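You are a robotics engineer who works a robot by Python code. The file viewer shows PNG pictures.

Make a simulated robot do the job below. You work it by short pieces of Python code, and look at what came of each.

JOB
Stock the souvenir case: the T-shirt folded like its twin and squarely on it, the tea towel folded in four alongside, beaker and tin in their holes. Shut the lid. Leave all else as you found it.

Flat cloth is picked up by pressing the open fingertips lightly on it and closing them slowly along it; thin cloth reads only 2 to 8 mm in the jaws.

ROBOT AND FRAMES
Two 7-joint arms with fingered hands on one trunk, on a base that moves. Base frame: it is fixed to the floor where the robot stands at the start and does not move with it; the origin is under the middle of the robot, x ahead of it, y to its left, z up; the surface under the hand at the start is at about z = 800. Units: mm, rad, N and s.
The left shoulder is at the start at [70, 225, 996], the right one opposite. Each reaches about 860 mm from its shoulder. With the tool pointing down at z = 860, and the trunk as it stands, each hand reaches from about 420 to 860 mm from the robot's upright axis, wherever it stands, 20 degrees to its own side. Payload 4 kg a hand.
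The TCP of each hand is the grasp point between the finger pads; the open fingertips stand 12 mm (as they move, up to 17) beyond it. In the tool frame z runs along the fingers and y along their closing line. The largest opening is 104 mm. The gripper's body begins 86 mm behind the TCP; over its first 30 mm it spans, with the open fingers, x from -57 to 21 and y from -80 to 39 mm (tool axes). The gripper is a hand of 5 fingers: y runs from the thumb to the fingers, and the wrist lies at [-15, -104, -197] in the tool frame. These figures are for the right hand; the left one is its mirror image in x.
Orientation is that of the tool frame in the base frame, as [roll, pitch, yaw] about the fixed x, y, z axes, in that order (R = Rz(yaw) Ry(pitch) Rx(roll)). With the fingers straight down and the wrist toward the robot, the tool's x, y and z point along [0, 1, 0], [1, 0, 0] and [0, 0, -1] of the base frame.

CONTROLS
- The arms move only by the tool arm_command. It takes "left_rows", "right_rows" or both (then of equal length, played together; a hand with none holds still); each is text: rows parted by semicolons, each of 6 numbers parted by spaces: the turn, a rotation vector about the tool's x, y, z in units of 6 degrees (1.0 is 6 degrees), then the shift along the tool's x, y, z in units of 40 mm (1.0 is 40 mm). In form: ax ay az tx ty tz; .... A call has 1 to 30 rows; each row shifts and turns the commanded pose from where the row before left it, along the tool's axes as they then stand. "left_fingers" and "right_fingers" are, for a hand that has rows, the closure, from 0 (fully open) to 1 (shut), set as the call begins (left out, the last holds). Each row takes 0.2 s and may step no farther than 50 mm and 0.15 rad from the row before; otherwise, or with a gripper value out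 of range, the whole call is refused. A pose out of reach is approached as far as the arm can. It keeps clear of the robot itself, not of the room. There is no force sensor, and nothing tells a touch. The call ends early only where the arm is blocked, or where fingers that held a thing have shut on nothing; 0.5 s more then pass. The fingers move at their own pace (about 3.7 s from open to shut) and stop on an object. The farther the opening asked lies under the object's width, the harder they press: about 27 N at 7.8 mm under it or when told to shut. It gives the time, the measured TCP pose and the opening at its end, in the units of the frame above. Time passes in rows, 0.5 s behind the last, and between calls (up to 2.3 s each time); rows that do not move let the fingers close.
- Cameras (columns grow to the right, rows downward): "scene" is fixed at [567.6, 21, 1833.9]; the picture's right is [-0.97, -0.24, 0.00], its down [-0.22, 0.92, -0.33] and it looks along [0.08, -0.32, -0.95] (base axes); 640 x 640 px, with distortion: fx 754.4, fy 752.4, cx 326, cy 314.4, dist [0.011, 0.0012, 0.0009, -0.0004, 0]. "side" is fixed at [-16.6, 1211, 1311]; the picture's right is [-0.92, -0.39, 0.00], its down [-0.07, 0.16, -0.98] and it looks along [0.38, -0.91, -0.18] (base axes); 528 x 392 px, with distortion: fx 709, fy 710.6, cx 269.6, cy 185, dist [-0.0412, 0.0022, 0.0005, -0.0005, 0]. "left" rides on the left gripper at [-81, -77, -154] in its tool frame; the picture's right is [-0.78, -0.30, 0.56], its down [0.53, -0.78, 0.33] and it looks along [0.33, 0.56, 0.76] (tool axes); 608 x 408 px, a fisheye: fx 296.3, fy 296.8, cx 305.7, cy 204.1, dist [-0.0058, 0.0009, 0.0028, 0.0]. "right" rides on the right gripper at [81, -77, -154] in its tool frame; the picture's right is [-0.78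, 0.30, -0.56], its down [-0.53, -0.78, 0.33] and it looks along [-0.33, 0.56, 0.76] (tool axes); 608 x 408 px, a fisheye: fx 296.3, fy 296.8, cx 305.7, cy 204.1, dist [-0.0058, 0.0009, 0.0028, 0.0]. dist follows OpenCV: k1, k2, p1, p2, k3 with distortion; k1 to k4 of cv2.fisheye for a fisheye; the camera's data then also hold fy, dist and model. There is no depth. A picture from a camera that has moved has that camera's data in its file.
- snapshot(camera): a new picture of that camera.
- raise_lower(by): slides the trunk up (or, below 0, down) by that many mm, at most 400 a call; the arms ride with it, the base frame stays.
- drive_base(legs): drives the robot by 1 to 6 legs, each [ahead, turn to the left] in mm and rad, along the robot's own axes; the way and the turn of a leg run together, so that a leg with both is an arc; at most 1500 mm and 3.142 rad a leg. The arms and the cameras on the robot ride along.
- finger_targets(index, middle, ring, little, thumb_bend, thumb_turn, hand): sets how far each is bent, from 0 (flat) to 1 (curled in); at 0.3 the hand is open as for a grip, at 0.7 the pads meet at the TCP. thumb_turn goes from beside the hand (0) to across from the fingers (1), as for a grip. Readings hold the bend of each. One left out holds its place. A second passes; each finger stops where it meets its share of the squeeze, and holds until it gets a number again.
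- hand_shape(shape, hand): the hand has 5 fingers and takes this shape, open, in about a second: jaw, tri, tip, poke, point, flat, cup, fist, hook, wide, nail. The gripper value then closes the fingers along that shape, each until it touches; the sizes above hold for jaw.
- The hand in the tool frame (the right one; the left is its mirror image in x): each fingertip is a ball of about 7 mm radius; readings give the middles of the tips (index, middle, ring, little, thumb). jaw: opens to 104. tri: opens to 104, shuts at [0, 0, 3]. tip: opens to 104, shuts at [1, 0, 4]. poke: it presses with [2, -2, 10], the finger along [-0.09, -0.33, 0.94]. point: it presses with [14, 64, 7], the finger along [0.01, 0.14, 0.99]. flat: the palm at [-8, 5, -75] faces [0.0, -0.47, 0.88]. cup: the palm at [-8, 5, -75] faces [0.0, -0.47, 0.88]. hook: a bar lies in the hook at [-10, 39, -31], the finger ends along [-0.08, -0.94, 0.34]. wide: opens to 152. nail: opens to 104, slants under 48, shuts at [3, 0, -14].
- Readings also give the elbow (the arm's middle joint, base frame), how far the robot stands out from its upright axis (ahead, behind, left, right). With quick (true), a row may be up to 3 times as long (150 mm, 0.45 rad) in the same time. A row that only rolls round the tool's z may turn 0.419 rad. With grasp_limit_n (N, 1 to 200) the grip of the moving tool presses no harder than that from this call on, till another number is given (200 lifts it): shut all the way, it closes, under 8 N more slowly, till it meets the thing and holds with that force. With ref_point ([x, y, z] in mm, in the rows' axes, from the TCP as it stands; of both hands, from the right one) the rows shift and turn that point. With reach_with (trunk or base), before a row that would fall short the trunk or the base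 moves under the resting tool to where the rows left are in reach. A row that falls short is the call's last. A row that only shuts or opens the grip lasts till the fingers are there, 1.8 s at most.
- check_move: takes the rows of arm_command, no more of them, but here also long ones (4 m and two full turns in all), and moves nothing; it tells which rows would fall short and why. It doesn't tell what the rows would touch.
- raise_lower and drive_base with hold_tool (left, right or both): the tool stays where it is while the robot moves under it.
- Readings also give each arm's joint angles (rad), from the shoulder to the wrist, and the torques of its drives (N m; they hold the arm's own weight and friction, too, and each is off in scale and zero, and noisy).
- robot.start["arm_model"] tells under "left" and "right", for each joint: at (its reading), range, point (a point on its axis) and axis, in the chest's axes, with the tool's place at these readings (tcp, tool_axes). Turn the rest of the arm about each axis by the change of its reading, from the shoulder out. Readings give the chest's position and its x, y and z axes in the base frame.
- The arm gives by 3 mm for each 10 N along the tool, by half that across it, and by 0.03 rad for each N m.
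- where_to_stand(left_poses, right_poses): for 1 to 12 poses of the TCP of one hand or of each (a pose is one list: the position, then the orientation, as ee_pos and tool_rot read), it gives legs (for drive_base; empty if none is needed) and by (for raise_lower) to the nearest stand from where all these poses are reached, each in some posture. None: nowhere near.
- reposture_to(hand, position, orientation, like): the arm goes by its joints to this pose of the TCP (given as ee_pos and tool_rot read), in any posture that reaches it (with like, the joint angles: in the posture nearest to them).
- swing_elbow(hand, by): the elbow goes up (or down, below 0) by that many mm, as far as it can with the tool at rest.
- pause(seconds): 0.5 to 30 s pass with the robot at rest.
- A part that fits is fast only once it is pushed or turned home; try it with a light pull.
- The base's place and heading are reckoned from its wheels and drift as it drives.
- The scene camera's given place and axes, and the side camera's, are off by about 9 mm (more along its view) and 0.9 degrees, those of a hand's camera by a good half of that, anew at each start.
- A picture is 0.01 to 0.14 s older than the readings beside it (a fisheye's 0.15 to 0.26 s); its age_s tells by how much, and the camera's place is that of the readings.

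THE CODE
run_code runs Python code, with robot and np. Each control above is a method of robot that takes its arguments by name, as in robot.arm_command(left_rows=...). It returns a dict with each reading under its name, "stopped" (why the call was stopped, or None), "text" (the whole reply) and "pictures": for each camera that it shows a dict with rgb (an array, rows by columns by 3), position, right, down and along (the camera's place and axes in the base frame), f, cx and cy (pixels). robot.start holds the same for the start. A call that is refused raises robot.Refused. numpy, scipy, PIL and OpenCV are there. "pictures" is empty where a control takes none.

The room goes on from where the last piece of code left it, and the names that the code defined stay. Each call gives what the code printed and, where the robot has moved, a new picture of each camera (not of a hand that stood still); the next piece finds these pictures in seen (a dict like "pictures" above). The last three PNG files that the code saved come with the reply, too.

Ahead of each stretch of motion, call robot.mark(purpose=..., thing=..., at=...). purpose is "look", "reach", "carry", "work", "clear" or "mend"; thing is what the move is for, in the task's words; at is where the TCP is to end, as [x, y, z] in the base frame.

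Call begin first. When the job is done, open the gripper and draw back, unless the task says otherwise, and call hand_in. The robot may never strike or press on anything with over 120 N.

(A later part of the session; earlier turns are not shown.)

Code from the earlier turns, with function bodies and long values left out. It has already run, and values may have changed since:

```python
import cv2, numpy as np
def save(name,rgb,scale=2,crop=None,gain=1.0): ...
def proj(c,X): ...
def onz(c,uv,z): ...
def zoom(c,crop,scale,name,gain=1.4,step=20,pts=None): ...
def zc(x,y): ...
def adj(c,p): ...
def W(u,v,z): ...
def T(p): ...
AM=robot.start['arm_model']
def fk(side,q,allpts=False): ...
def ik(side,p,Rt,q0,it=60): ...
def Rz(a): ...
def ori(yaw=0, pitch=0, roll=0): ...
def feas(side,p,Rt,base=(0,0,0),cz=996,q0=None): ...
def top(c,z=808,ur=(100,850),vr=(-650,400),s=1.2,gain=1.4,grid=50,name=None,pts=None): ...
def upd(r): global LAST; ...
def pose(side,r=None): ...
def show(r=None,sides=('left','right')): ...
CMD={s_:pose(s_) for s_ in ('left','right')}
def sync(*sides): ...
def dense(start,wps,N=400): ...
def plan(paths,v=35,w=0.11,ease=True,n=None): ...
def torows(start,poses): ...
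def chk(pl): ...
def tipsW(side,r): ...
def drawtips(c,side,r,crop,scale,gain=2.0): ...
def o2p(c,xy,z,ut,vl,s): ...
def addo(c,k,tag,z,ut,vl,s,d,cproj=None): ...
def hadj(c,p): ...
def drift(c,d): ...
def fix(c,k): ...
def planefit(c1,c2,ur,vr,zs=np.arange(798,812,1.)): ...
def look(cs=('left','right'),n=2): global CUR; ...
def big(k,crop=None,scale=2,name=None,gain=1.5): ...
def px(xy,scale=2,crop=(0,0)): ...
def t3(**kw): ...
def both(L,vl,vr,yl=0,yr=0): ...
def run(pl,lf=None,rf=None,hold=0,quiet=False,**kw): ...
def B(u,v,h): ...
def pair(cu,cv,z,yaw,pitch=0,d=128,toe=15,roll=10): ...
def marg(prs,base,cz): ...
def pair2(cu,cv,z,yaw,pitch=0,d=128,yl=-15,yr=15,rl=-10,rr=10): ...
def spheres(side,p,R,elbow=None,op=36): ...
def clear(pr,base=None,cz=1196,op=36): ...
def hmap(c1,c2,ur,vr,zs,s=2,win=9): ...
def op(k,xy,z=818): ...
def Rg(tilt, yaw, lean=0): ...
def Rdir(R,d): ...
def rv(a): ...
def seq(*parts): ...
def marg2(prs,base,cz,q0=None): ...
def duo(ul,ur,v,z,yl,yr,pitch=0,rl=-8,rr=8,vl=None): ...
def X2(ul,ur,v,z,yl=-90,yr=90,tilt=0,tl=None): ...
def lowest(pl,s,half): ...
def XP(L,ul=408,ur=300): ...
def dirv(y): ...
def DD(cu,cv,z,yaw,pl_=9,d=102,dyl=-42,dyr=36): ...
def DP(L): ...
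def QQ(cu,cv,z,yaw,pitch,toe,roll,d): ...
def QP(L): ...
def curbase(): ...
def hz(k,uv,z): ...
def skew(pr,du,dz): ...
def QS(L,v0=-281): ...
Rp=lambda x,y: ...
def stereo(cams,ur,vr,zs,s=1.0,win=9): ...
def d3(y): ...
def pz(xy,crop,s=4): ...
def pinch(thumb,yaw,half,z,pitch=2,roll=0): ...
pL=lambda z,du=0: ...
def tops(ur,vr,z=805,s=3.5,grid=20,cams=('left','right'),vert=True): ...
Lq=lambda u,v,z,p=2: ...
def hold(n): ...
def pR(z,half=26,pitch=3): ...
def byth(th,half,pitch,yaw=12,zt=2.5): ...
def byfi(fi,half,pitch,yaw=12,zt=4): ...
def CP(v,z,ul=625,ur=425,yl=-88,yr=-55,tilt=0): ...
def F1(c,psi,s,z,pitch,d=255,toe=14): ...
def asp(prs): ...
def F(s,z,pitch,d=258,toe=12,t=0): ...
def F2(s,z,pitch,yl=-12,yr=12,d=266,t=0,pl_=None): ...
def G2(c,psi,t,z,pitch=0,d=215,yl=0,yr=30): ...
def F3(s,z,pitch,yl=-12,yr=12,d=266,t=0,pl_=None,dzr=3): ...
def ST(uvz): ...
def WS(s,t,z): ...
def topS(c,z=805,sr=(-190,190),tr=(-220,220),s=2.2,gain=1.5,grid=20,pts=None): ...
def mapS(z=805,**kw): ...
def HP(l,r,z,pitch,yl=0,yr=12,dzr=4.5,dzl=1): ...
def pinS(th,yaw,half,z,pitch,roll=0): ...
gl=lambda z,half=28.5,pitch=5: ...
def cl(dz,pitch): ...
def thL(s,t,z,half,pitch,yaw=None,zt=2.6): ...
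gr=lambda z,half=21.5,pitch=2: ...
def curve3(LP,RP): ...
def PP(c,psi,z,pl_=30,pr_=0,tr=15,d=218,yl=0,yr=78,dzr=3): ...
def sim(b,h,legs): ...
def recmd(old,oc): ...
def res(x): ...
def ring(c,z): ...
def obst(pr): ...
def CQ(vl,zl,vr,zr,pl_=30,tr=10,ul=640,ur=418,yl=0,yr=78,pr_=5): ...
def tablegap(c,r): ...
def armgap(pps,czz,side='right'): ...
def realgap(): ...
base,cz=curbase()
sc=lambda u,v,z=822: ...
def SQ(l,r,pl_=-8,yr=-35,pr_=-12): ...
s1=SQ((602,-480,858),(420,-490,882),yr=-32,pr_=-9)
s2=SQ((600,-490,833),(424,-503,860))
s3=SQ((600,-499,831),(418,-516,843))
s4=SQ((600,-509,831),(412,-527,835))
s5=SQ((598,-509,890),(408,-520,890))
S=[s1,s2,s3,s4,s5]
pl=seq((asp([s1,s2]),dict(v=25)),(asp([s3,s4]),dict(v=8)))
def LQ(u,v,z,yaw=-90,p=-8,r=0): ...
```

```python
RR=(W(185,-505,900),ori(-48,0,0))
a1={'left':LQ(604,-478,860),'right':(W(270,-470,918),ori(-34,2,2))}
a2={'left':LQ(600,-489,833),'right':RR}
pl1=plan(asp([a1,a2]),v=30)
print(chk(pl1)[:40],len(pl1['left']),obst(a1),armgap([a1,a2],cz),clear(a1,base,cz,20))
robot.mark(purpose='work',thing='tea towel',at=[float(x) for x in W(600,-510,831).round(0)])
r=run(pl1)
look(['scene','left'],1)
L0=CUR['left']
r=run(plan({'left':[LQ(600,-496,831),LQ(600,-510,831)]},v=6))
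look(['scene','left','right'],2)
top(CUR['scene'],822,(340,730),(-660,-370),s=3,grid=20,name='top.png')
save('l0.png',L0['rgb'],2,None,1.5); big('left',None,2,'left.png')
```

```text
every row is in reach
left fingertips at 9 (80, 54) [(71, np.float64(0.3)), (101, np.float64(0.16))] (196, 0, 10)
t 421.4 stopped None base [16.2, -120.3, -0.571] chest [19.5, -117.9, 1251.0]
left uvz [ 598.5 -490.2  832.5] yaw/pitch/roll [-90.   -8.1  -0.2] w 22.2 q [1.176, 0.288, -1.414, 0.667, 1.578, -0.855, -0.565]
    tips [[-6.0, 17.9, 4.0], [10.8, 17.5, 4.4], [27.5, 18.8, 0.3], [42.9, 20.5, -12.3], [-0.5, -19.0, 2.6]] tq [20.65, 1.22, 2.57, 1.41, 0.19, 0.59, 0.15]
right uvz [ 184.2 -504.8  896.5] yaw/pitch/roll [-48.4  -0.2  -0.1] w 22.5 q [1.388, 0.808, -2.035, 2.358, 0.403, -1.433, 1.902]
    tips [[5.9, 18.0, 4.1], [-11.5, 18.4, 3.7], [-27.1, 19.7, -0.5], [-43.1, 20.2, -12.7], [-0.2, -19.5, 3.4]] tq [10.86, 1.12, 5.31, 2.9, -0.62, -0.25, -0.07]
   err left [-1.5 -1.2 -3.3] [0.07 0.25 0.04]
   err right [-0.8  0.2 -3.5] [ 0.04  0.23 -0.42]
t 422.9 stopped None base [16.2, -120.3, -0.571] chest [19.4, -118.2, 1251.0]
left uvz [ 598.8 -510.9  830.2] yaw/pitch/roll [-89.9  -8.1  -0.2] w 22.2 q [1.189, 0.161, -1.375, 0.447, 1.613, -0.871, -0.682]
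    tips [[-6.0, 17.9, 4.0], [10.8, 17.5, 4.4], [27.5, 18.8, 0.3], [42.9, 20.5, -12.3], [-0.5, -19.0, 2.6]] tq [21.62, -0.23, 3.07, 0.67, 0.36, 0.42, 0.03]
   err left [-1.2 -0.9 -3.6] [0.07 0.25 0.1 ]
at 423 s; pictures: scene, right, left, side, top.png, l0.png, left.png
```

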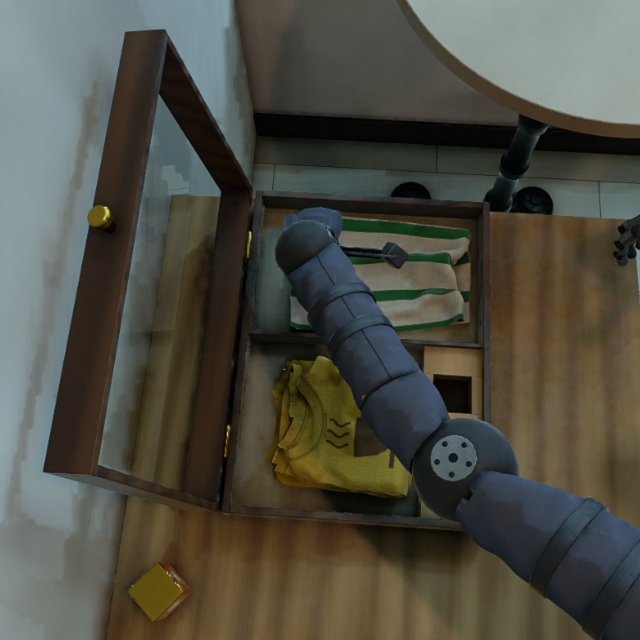

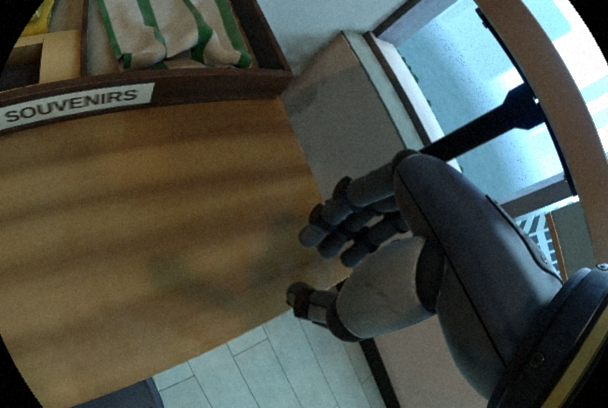

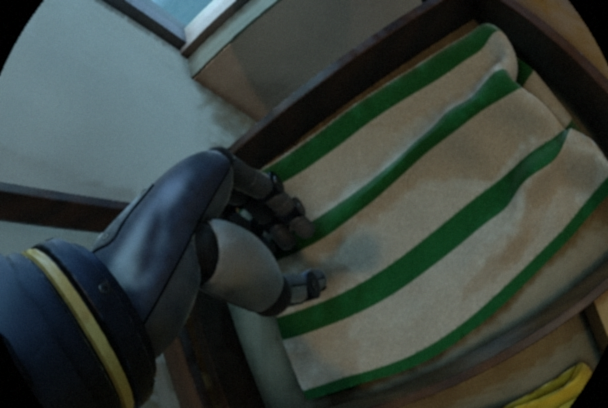

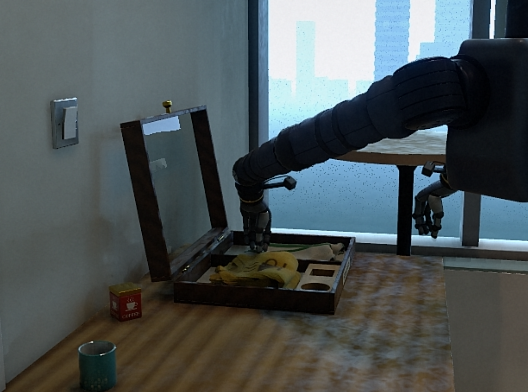

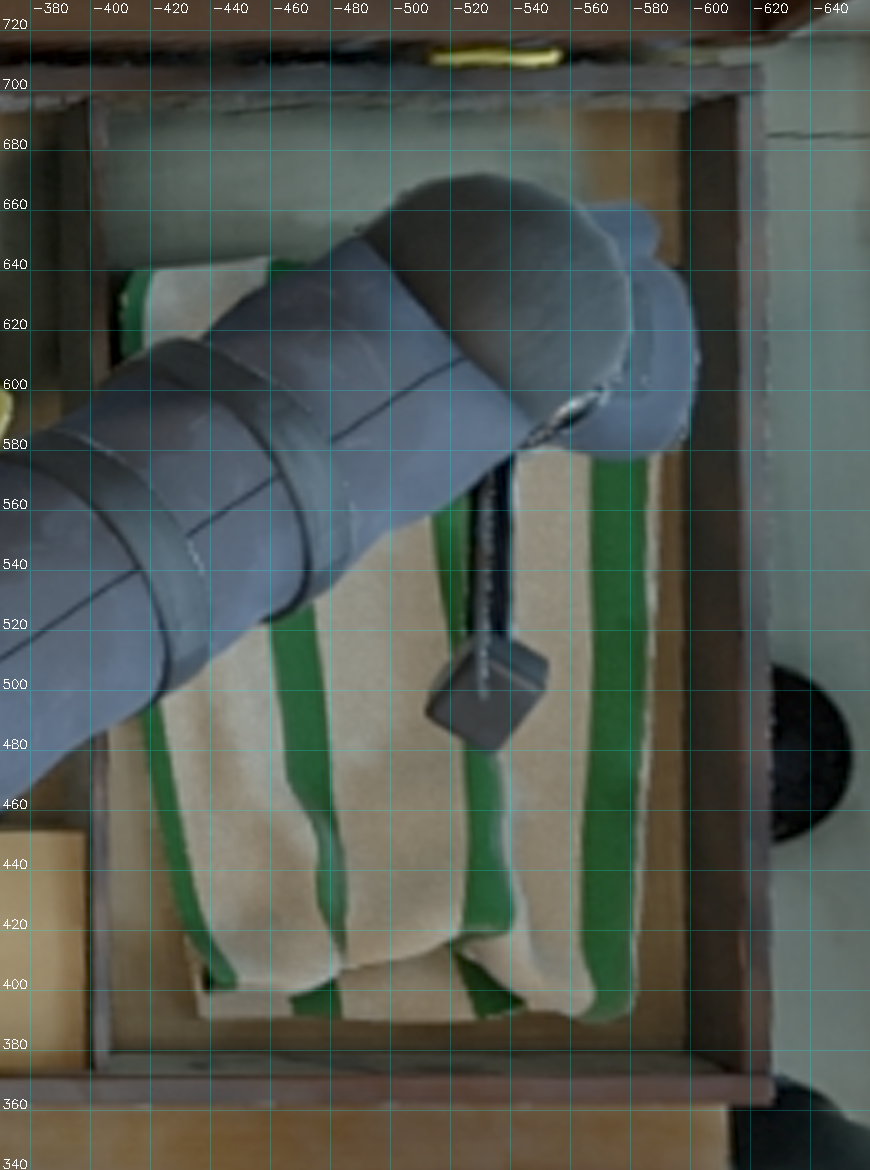

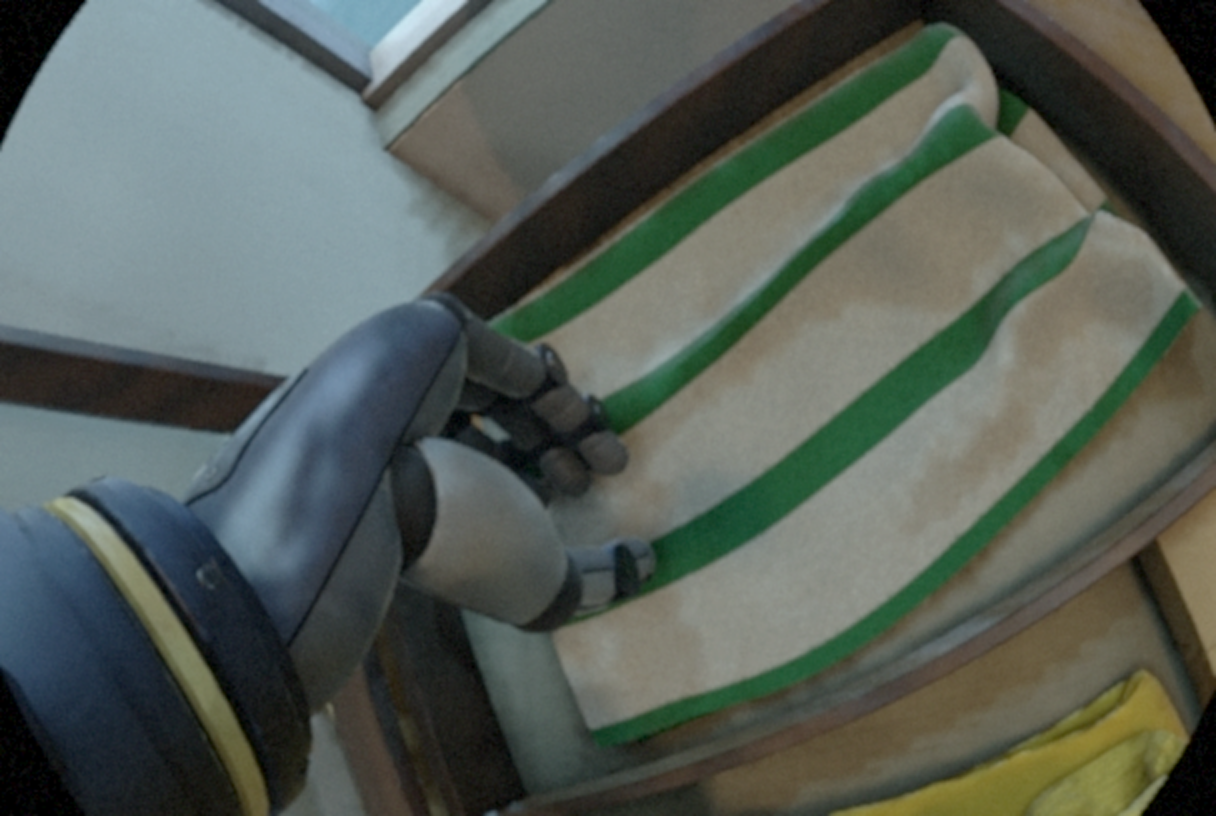

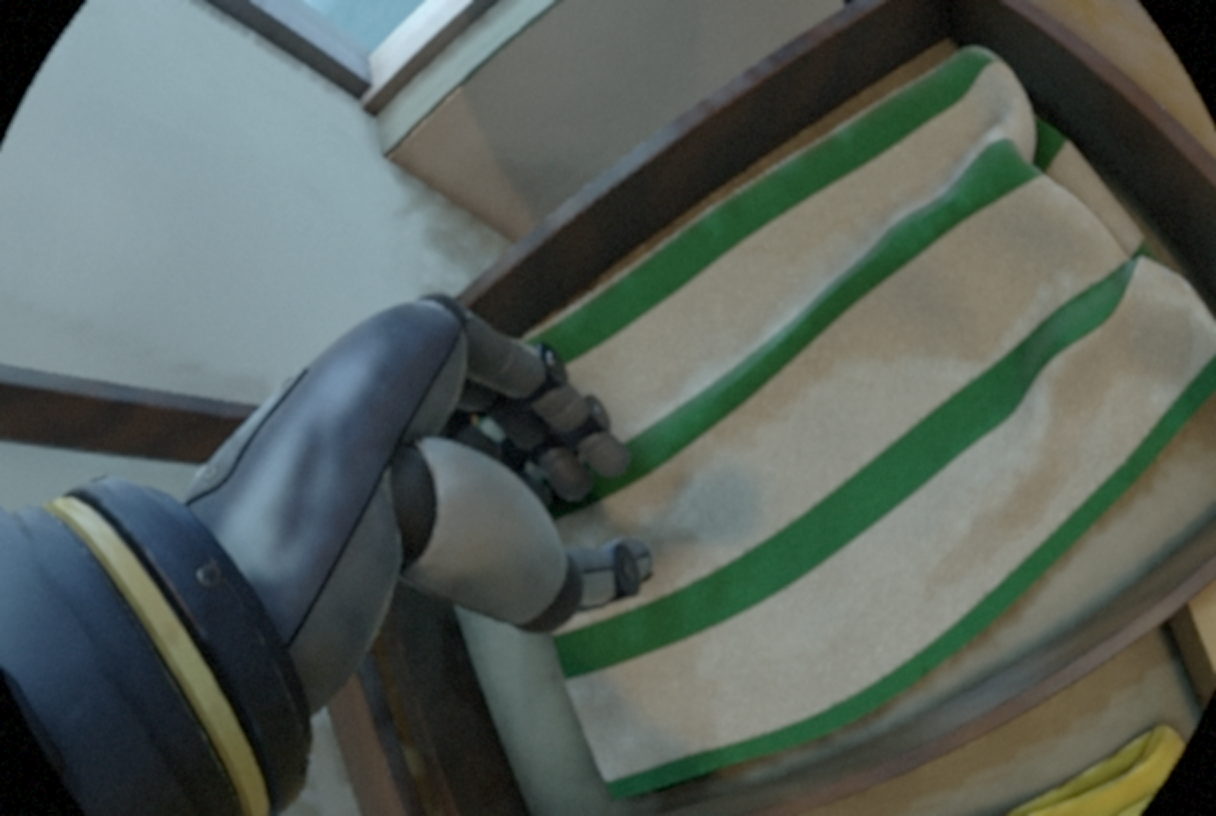

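```python
pl=plan({'left':[LQ(600,-511,827,p=-6),LQ(600,-519,826.3,p=-4),LQ(600,-527,826,p=-3)]},v=4)
print(chk(pl)[:40],len(pl['left']))
L0=CUR['left']
r=run(pl)
look(['scene','left'],2)
top(CUR['scene'],822,(340,730),(-660,-370),s=3,grid=20,name='top.png')
big('left',None,2,'left.png')
```

```text
every row is in reach
left fingertips at 7
t 424.5 stopped None base [16.2, -120.3, -0.571] chest [19.4, -118.2, 1251.0]
left uvz [ 598.3 -528.5  826. ] yaw/pitch/roll [-90.   -3.1   0. ] w 22.2 q [1.166, 0.126, -1.309, 0.382, 1.655, -0.805, -0.787]
    tips [[-6.0, 17.9, 4.0], [10.8, 17.5, 4.4], [27.5, 18.8, 0.3], [42.9, 20.5, -12.3], [-0.5, -19.0, 2.6]] tq [20.62, -0.09, 2.16, 1.46, 0.28, 0.54, 0.18]
   err left [-1.7 -1.5 -2.8] [ 0.13  0.02 -0.01]
at 424 s; pictures: scene, left, side, top.png, left.png
```

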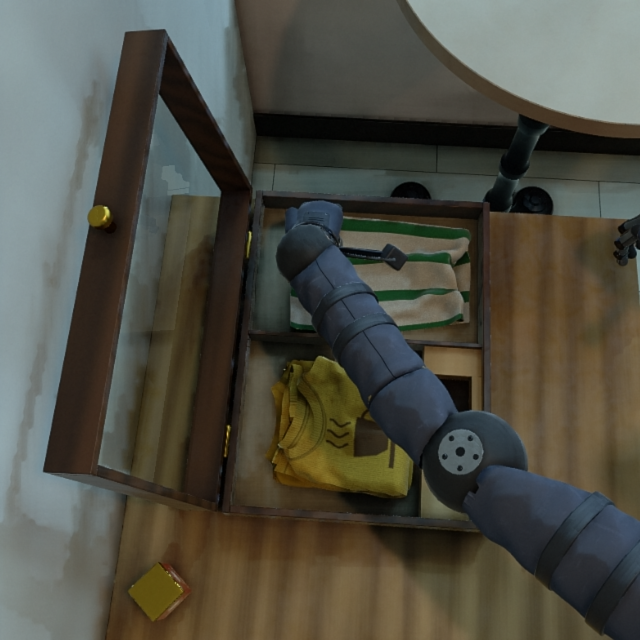

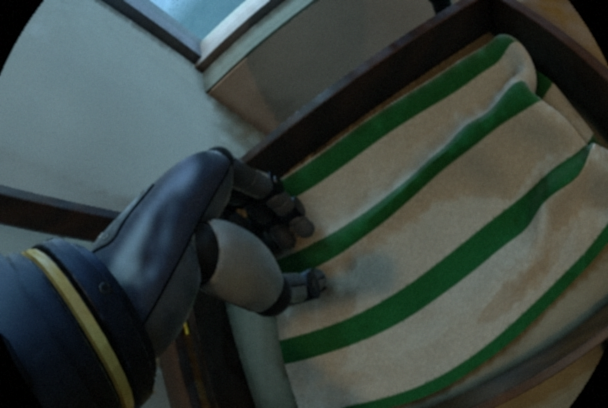

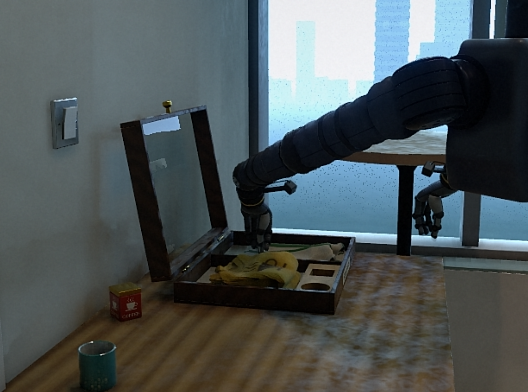

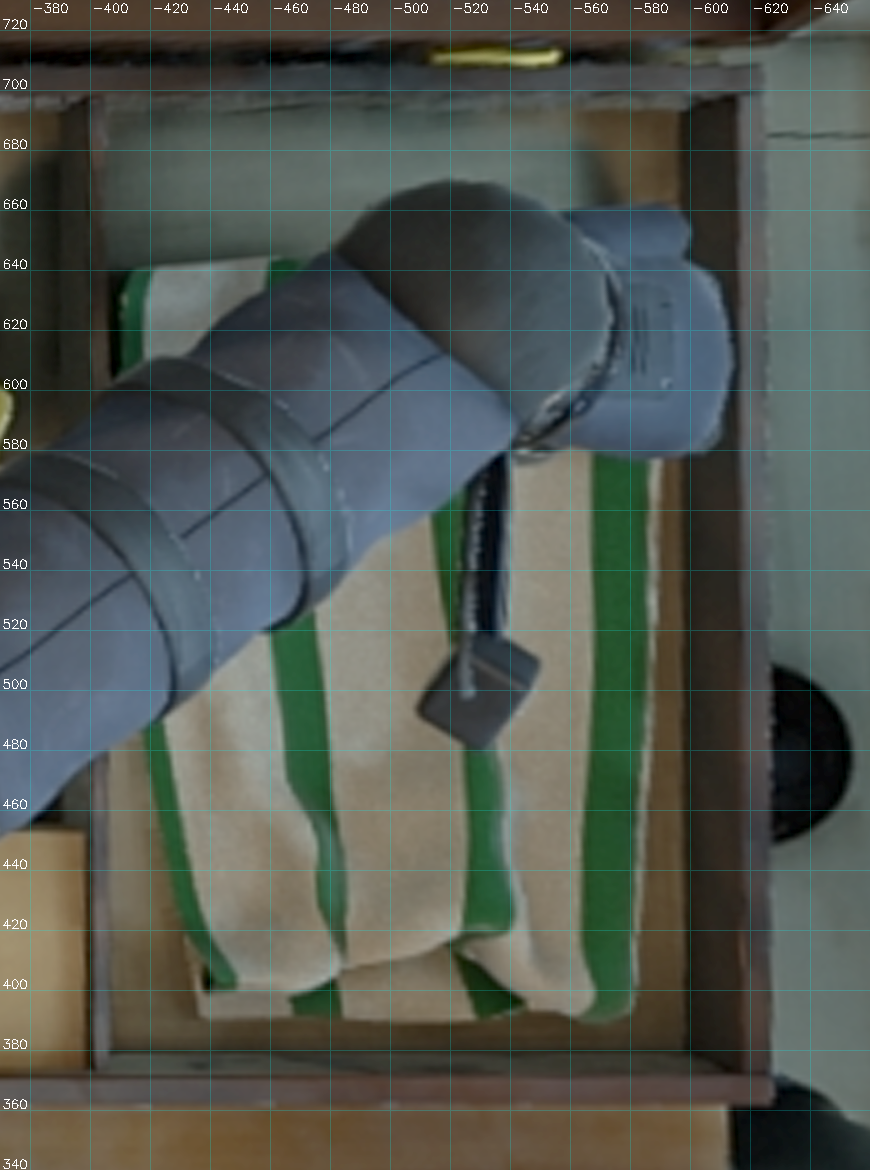

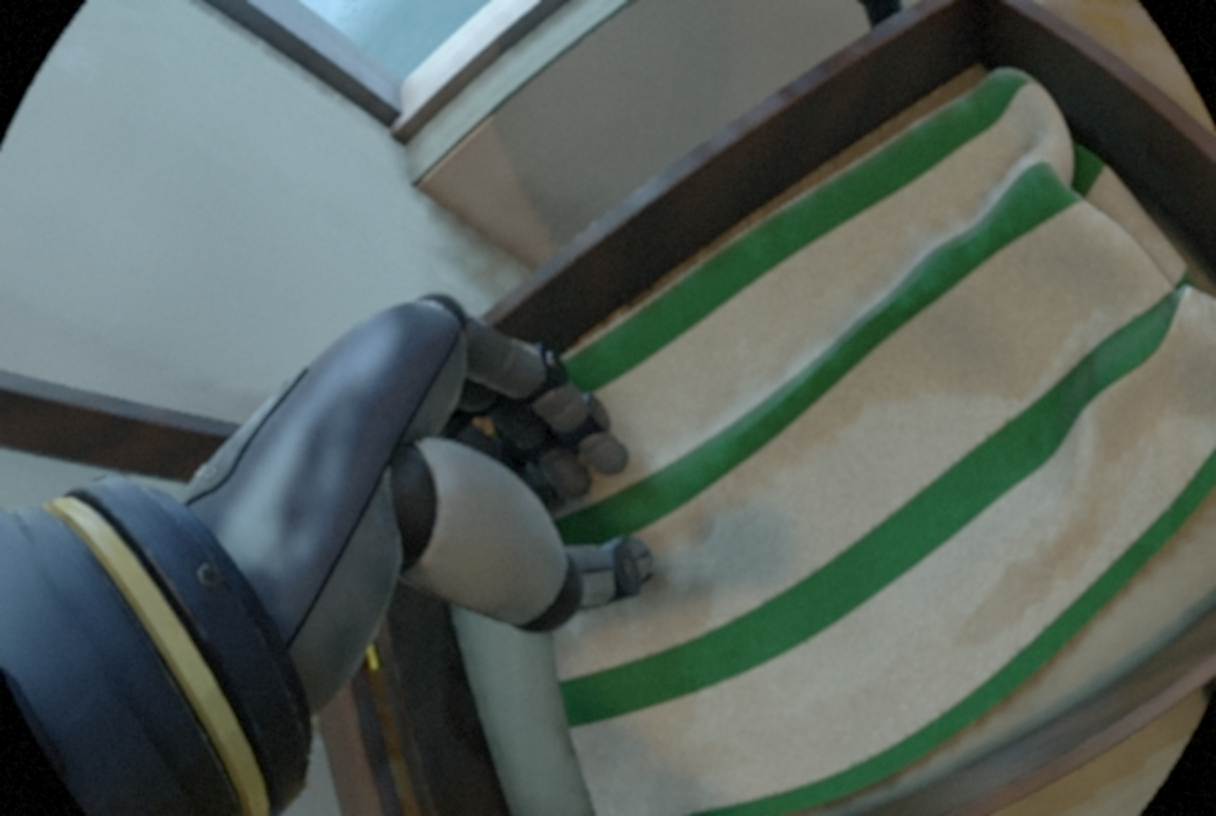

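```python
pl=plan({'left':[LQ(600,-527.5,822,p=-2.5),LQ(599,-535,821.3,p=-1),LQ(598,-544,821,p=0.5)]},v=4)
print(chk(pl)[:40],len(pl['left']))
L0=CUR['left']
r=run(pl)
look(['scene','left'],2)
top(CUR['scene'],822,(340,730),(-660,-370),s=3,grid=20,name='top.png')
big('left',None,2,'left.png')
```

```text
every row is in reach
left fingertips at 8
t 426.5 stopped None base [16.2, -120.3, -0.571] chest [18.9, -117.6, 1251.0]
left uvz [ 595.8 -544.   822.3] yaw/pitch/roll [-89.9   0.3  -0.1] w 25.2 q [1.171, 0.016, -1.215, 0.164, 1.728, -0.78, -0.984]
    tips [[-5.8, 18.8, 4.4], [11.7, 18.2, 3.5], [28.0, 15.4, -0.1], [43.2, 19.2, -12.4], [1.1, -19.0, 2.0]] tq [18.63, -1.41, 0.29, 1.9, 0.35, 0.13, 0.18]
   err left [-2.2  0.  -1.5] [0.16 0.15 0.1 ]
at 427 s; pictures: scene, left, side, top.png, left.png
```

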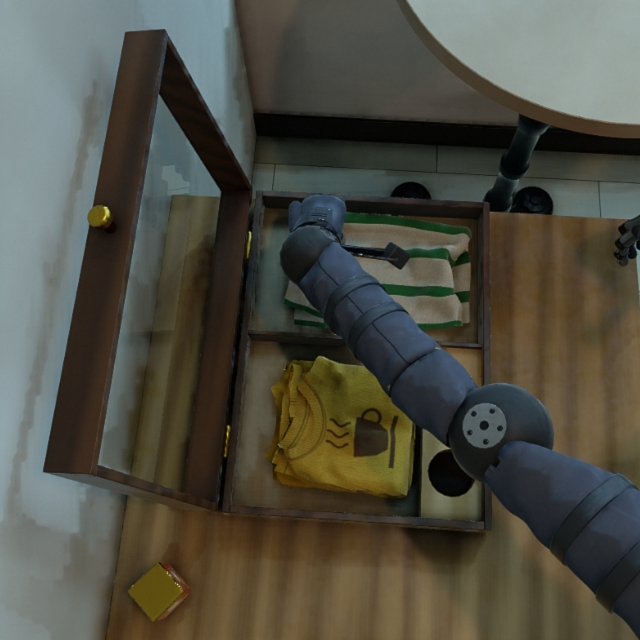

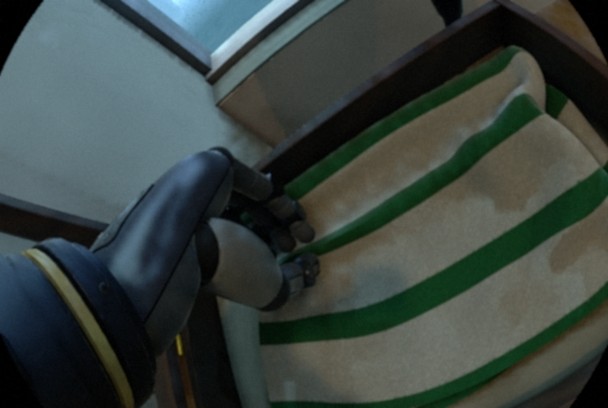

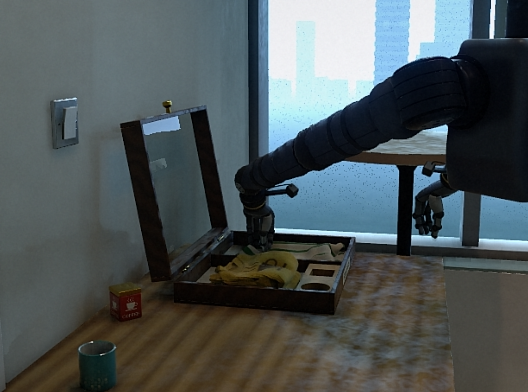

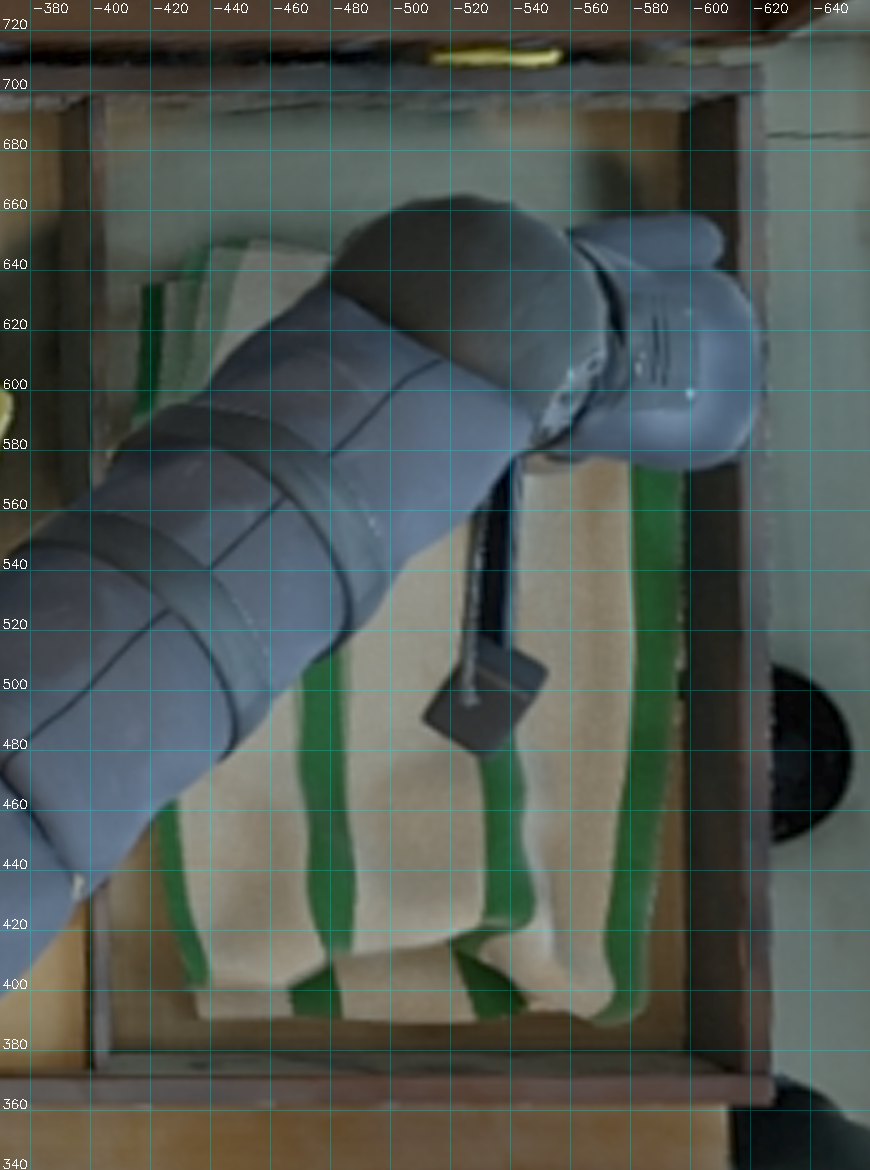

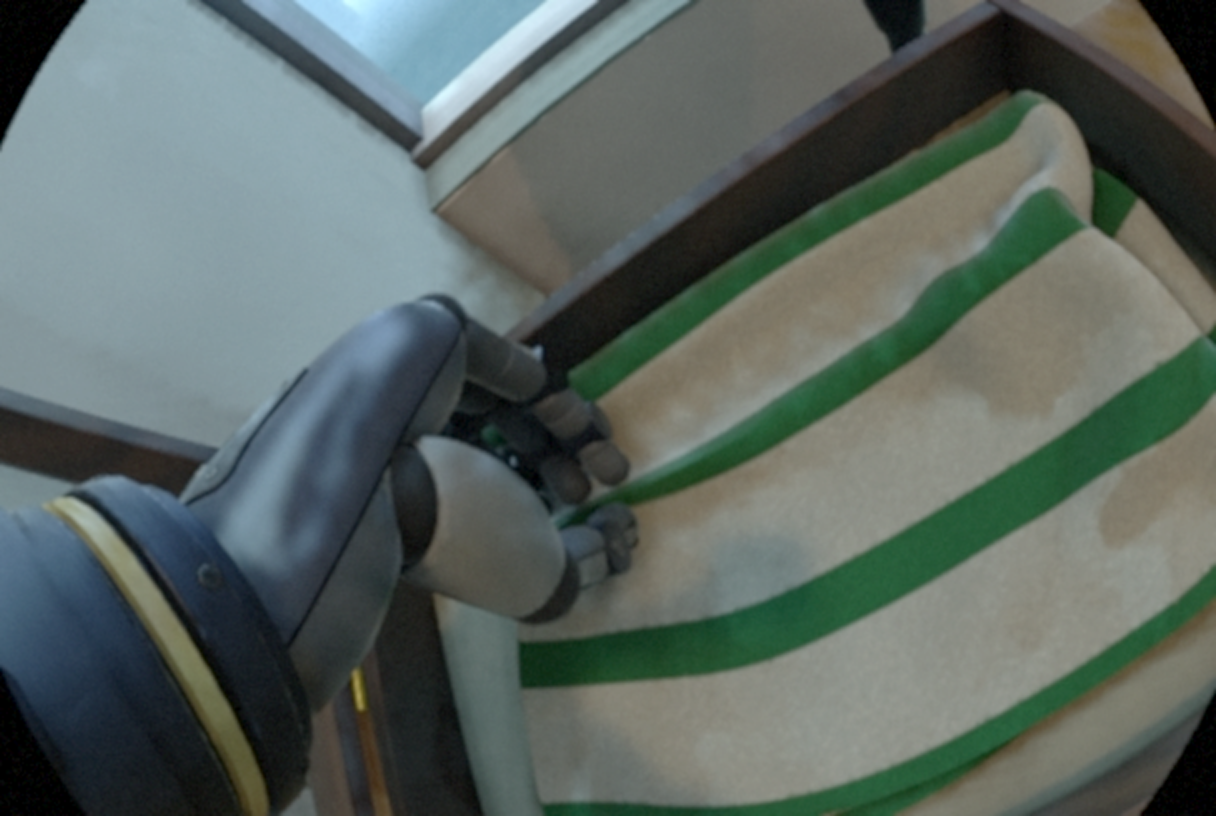

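```python
r=robot.snapshot(camera='left'); print(r['text'][:1500])
look(['scene','left','side'],2)
top(CUR['scene'],822,(340,730),(-660,-370),s=3,grid=20,name='top.png')
big('left',None,2,'left.png'); zoom(CUR['side'],(190,180,370,320),6,'side.png',1.6)
```

```text
taken
at 428 s; pictures: top.png, left.png, side.png
```

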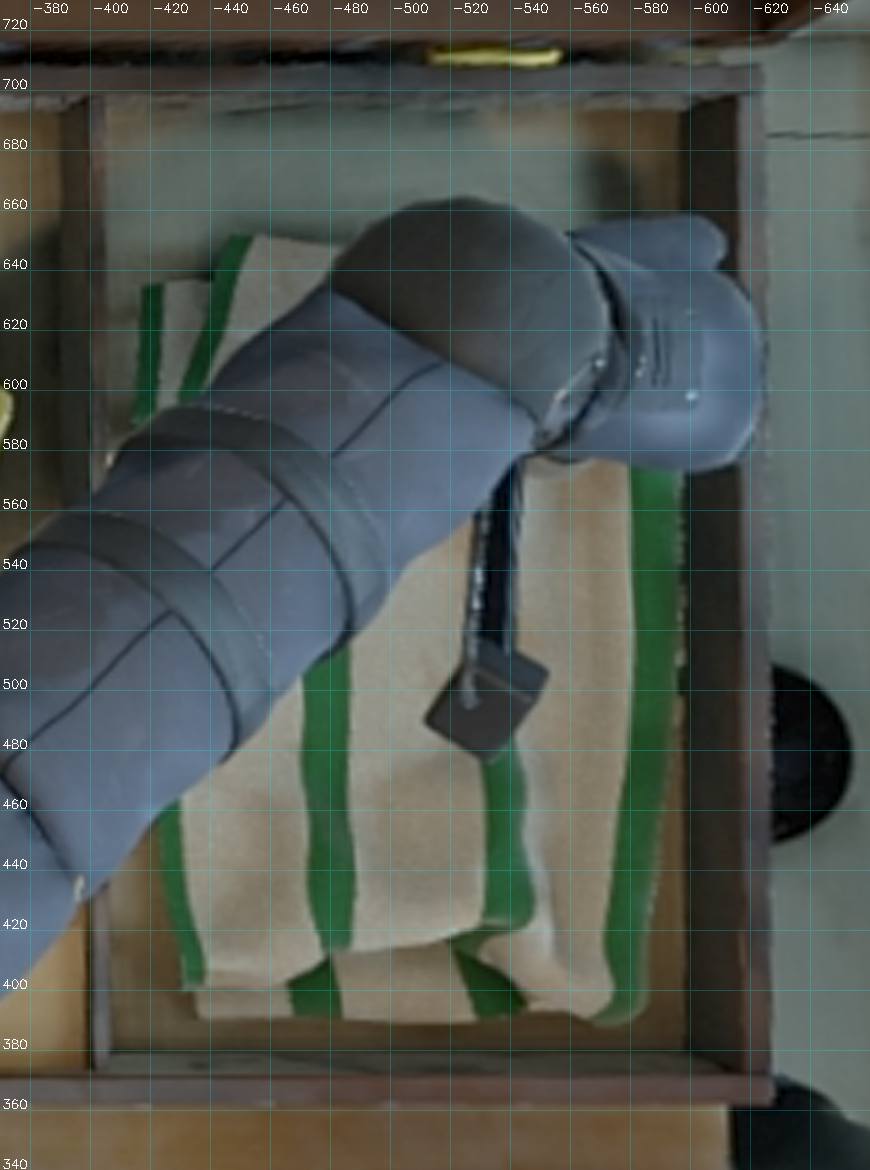

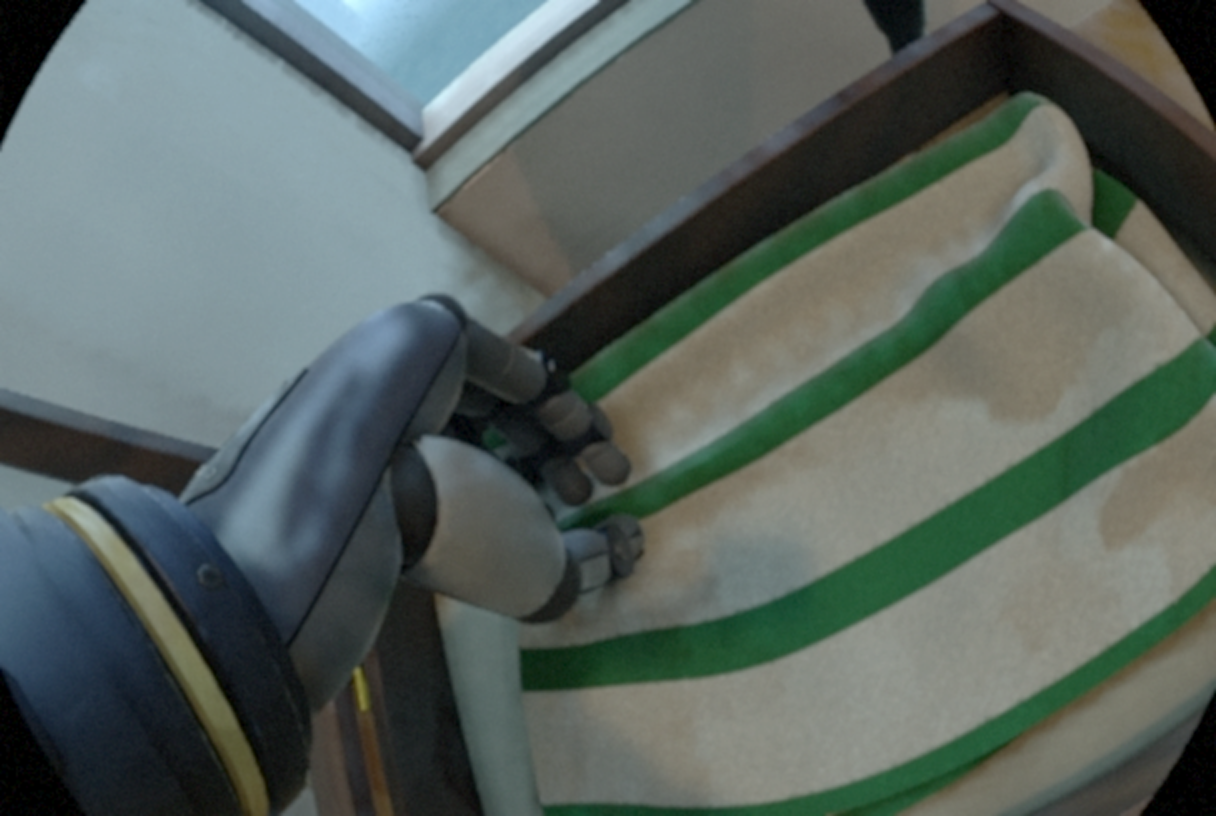

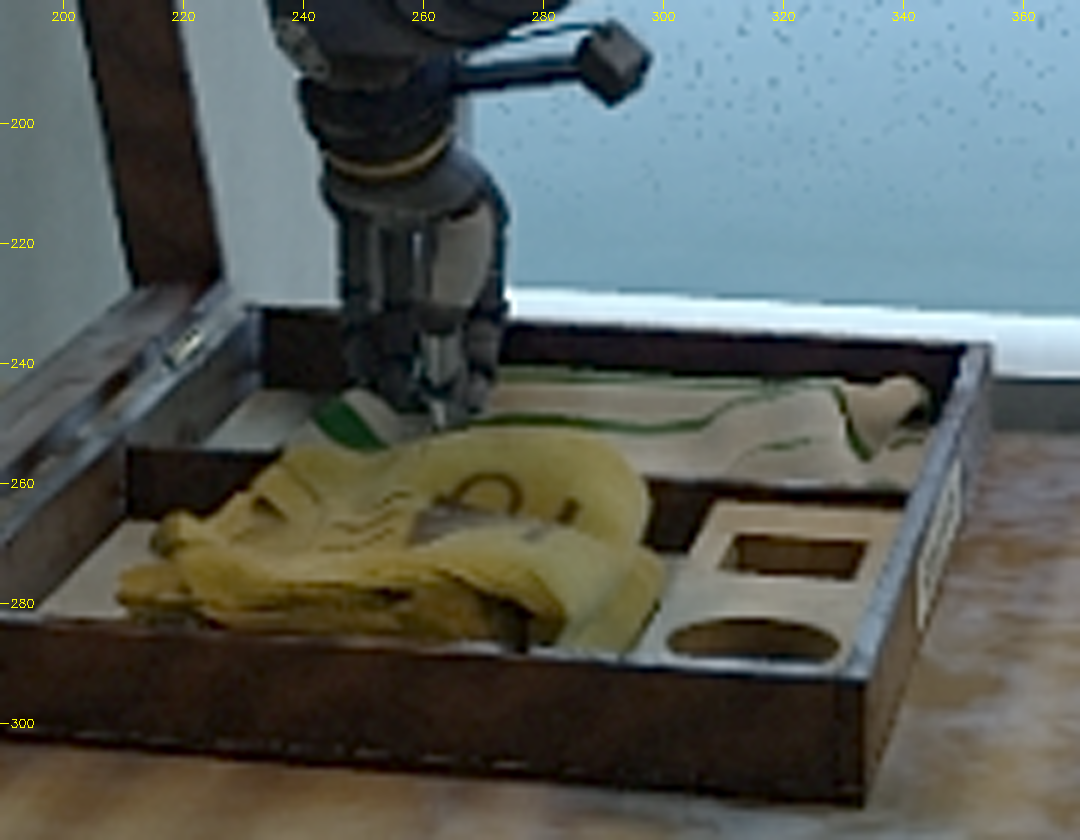

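```python
pl=seq(({'left':[LQ(597,-540,838,p=0)]},dict(v=7,ease=False)),({'left':[LQ(580,-525,868,p=-2),LQ(480,-505,885,p=-5),LQ(432,-503,875,p=-6)]},dict(v=30)))
print(chk(pl)[:40],len(pl['left']),clear({'left':pl['left'][-1],'right':CMD['right']},base,cz,20))
robot.mark(purpose='work',thing='tea towel',at=[float(x) for x in W(418,-530,830).round(0)])
r=run(pl)
look(['scene','left','side'],2)
top(CUR['scene'],822,(340,730),(-660,-370),s=3,grid=20,name='top.png')
big('left',None,2,'left.png'); zoom(CUR['side'],(190,180,370,320),6,'side.png',1.6)
```

```text
every row is in reach
left fingertips at 12 (111, 0, 0)
t 430.4 stopped None base [16.2, -120.3, -0.571] chest [19.5, -117.9, 1251.5]
left uvz [ 431.2 -504.3  875.6] yaw/pitch/roll [-89.9  -6.    0.1] w 24.0 q [1.241, 0.41, -1.599, 1.419, 1.134, -0.846, 0.298]
    tips [[-5.7, 18.1, 4.1], [11.4, 18.8, 2.5], [27.5, 20.0, 0.4], [43.3, 21.5, -12.6], [-0.6, -18.3, 2.8]] tq [18.49, -0.26, 6.32, 0.63, -0.03, 0.62, 0.06]
   err left [-0.8 -1.3 -2.2] [ 0.01 -0.11  0.1 ]
at 430 s; pictures: scene, left, side, top.png, left.png, side.png
```

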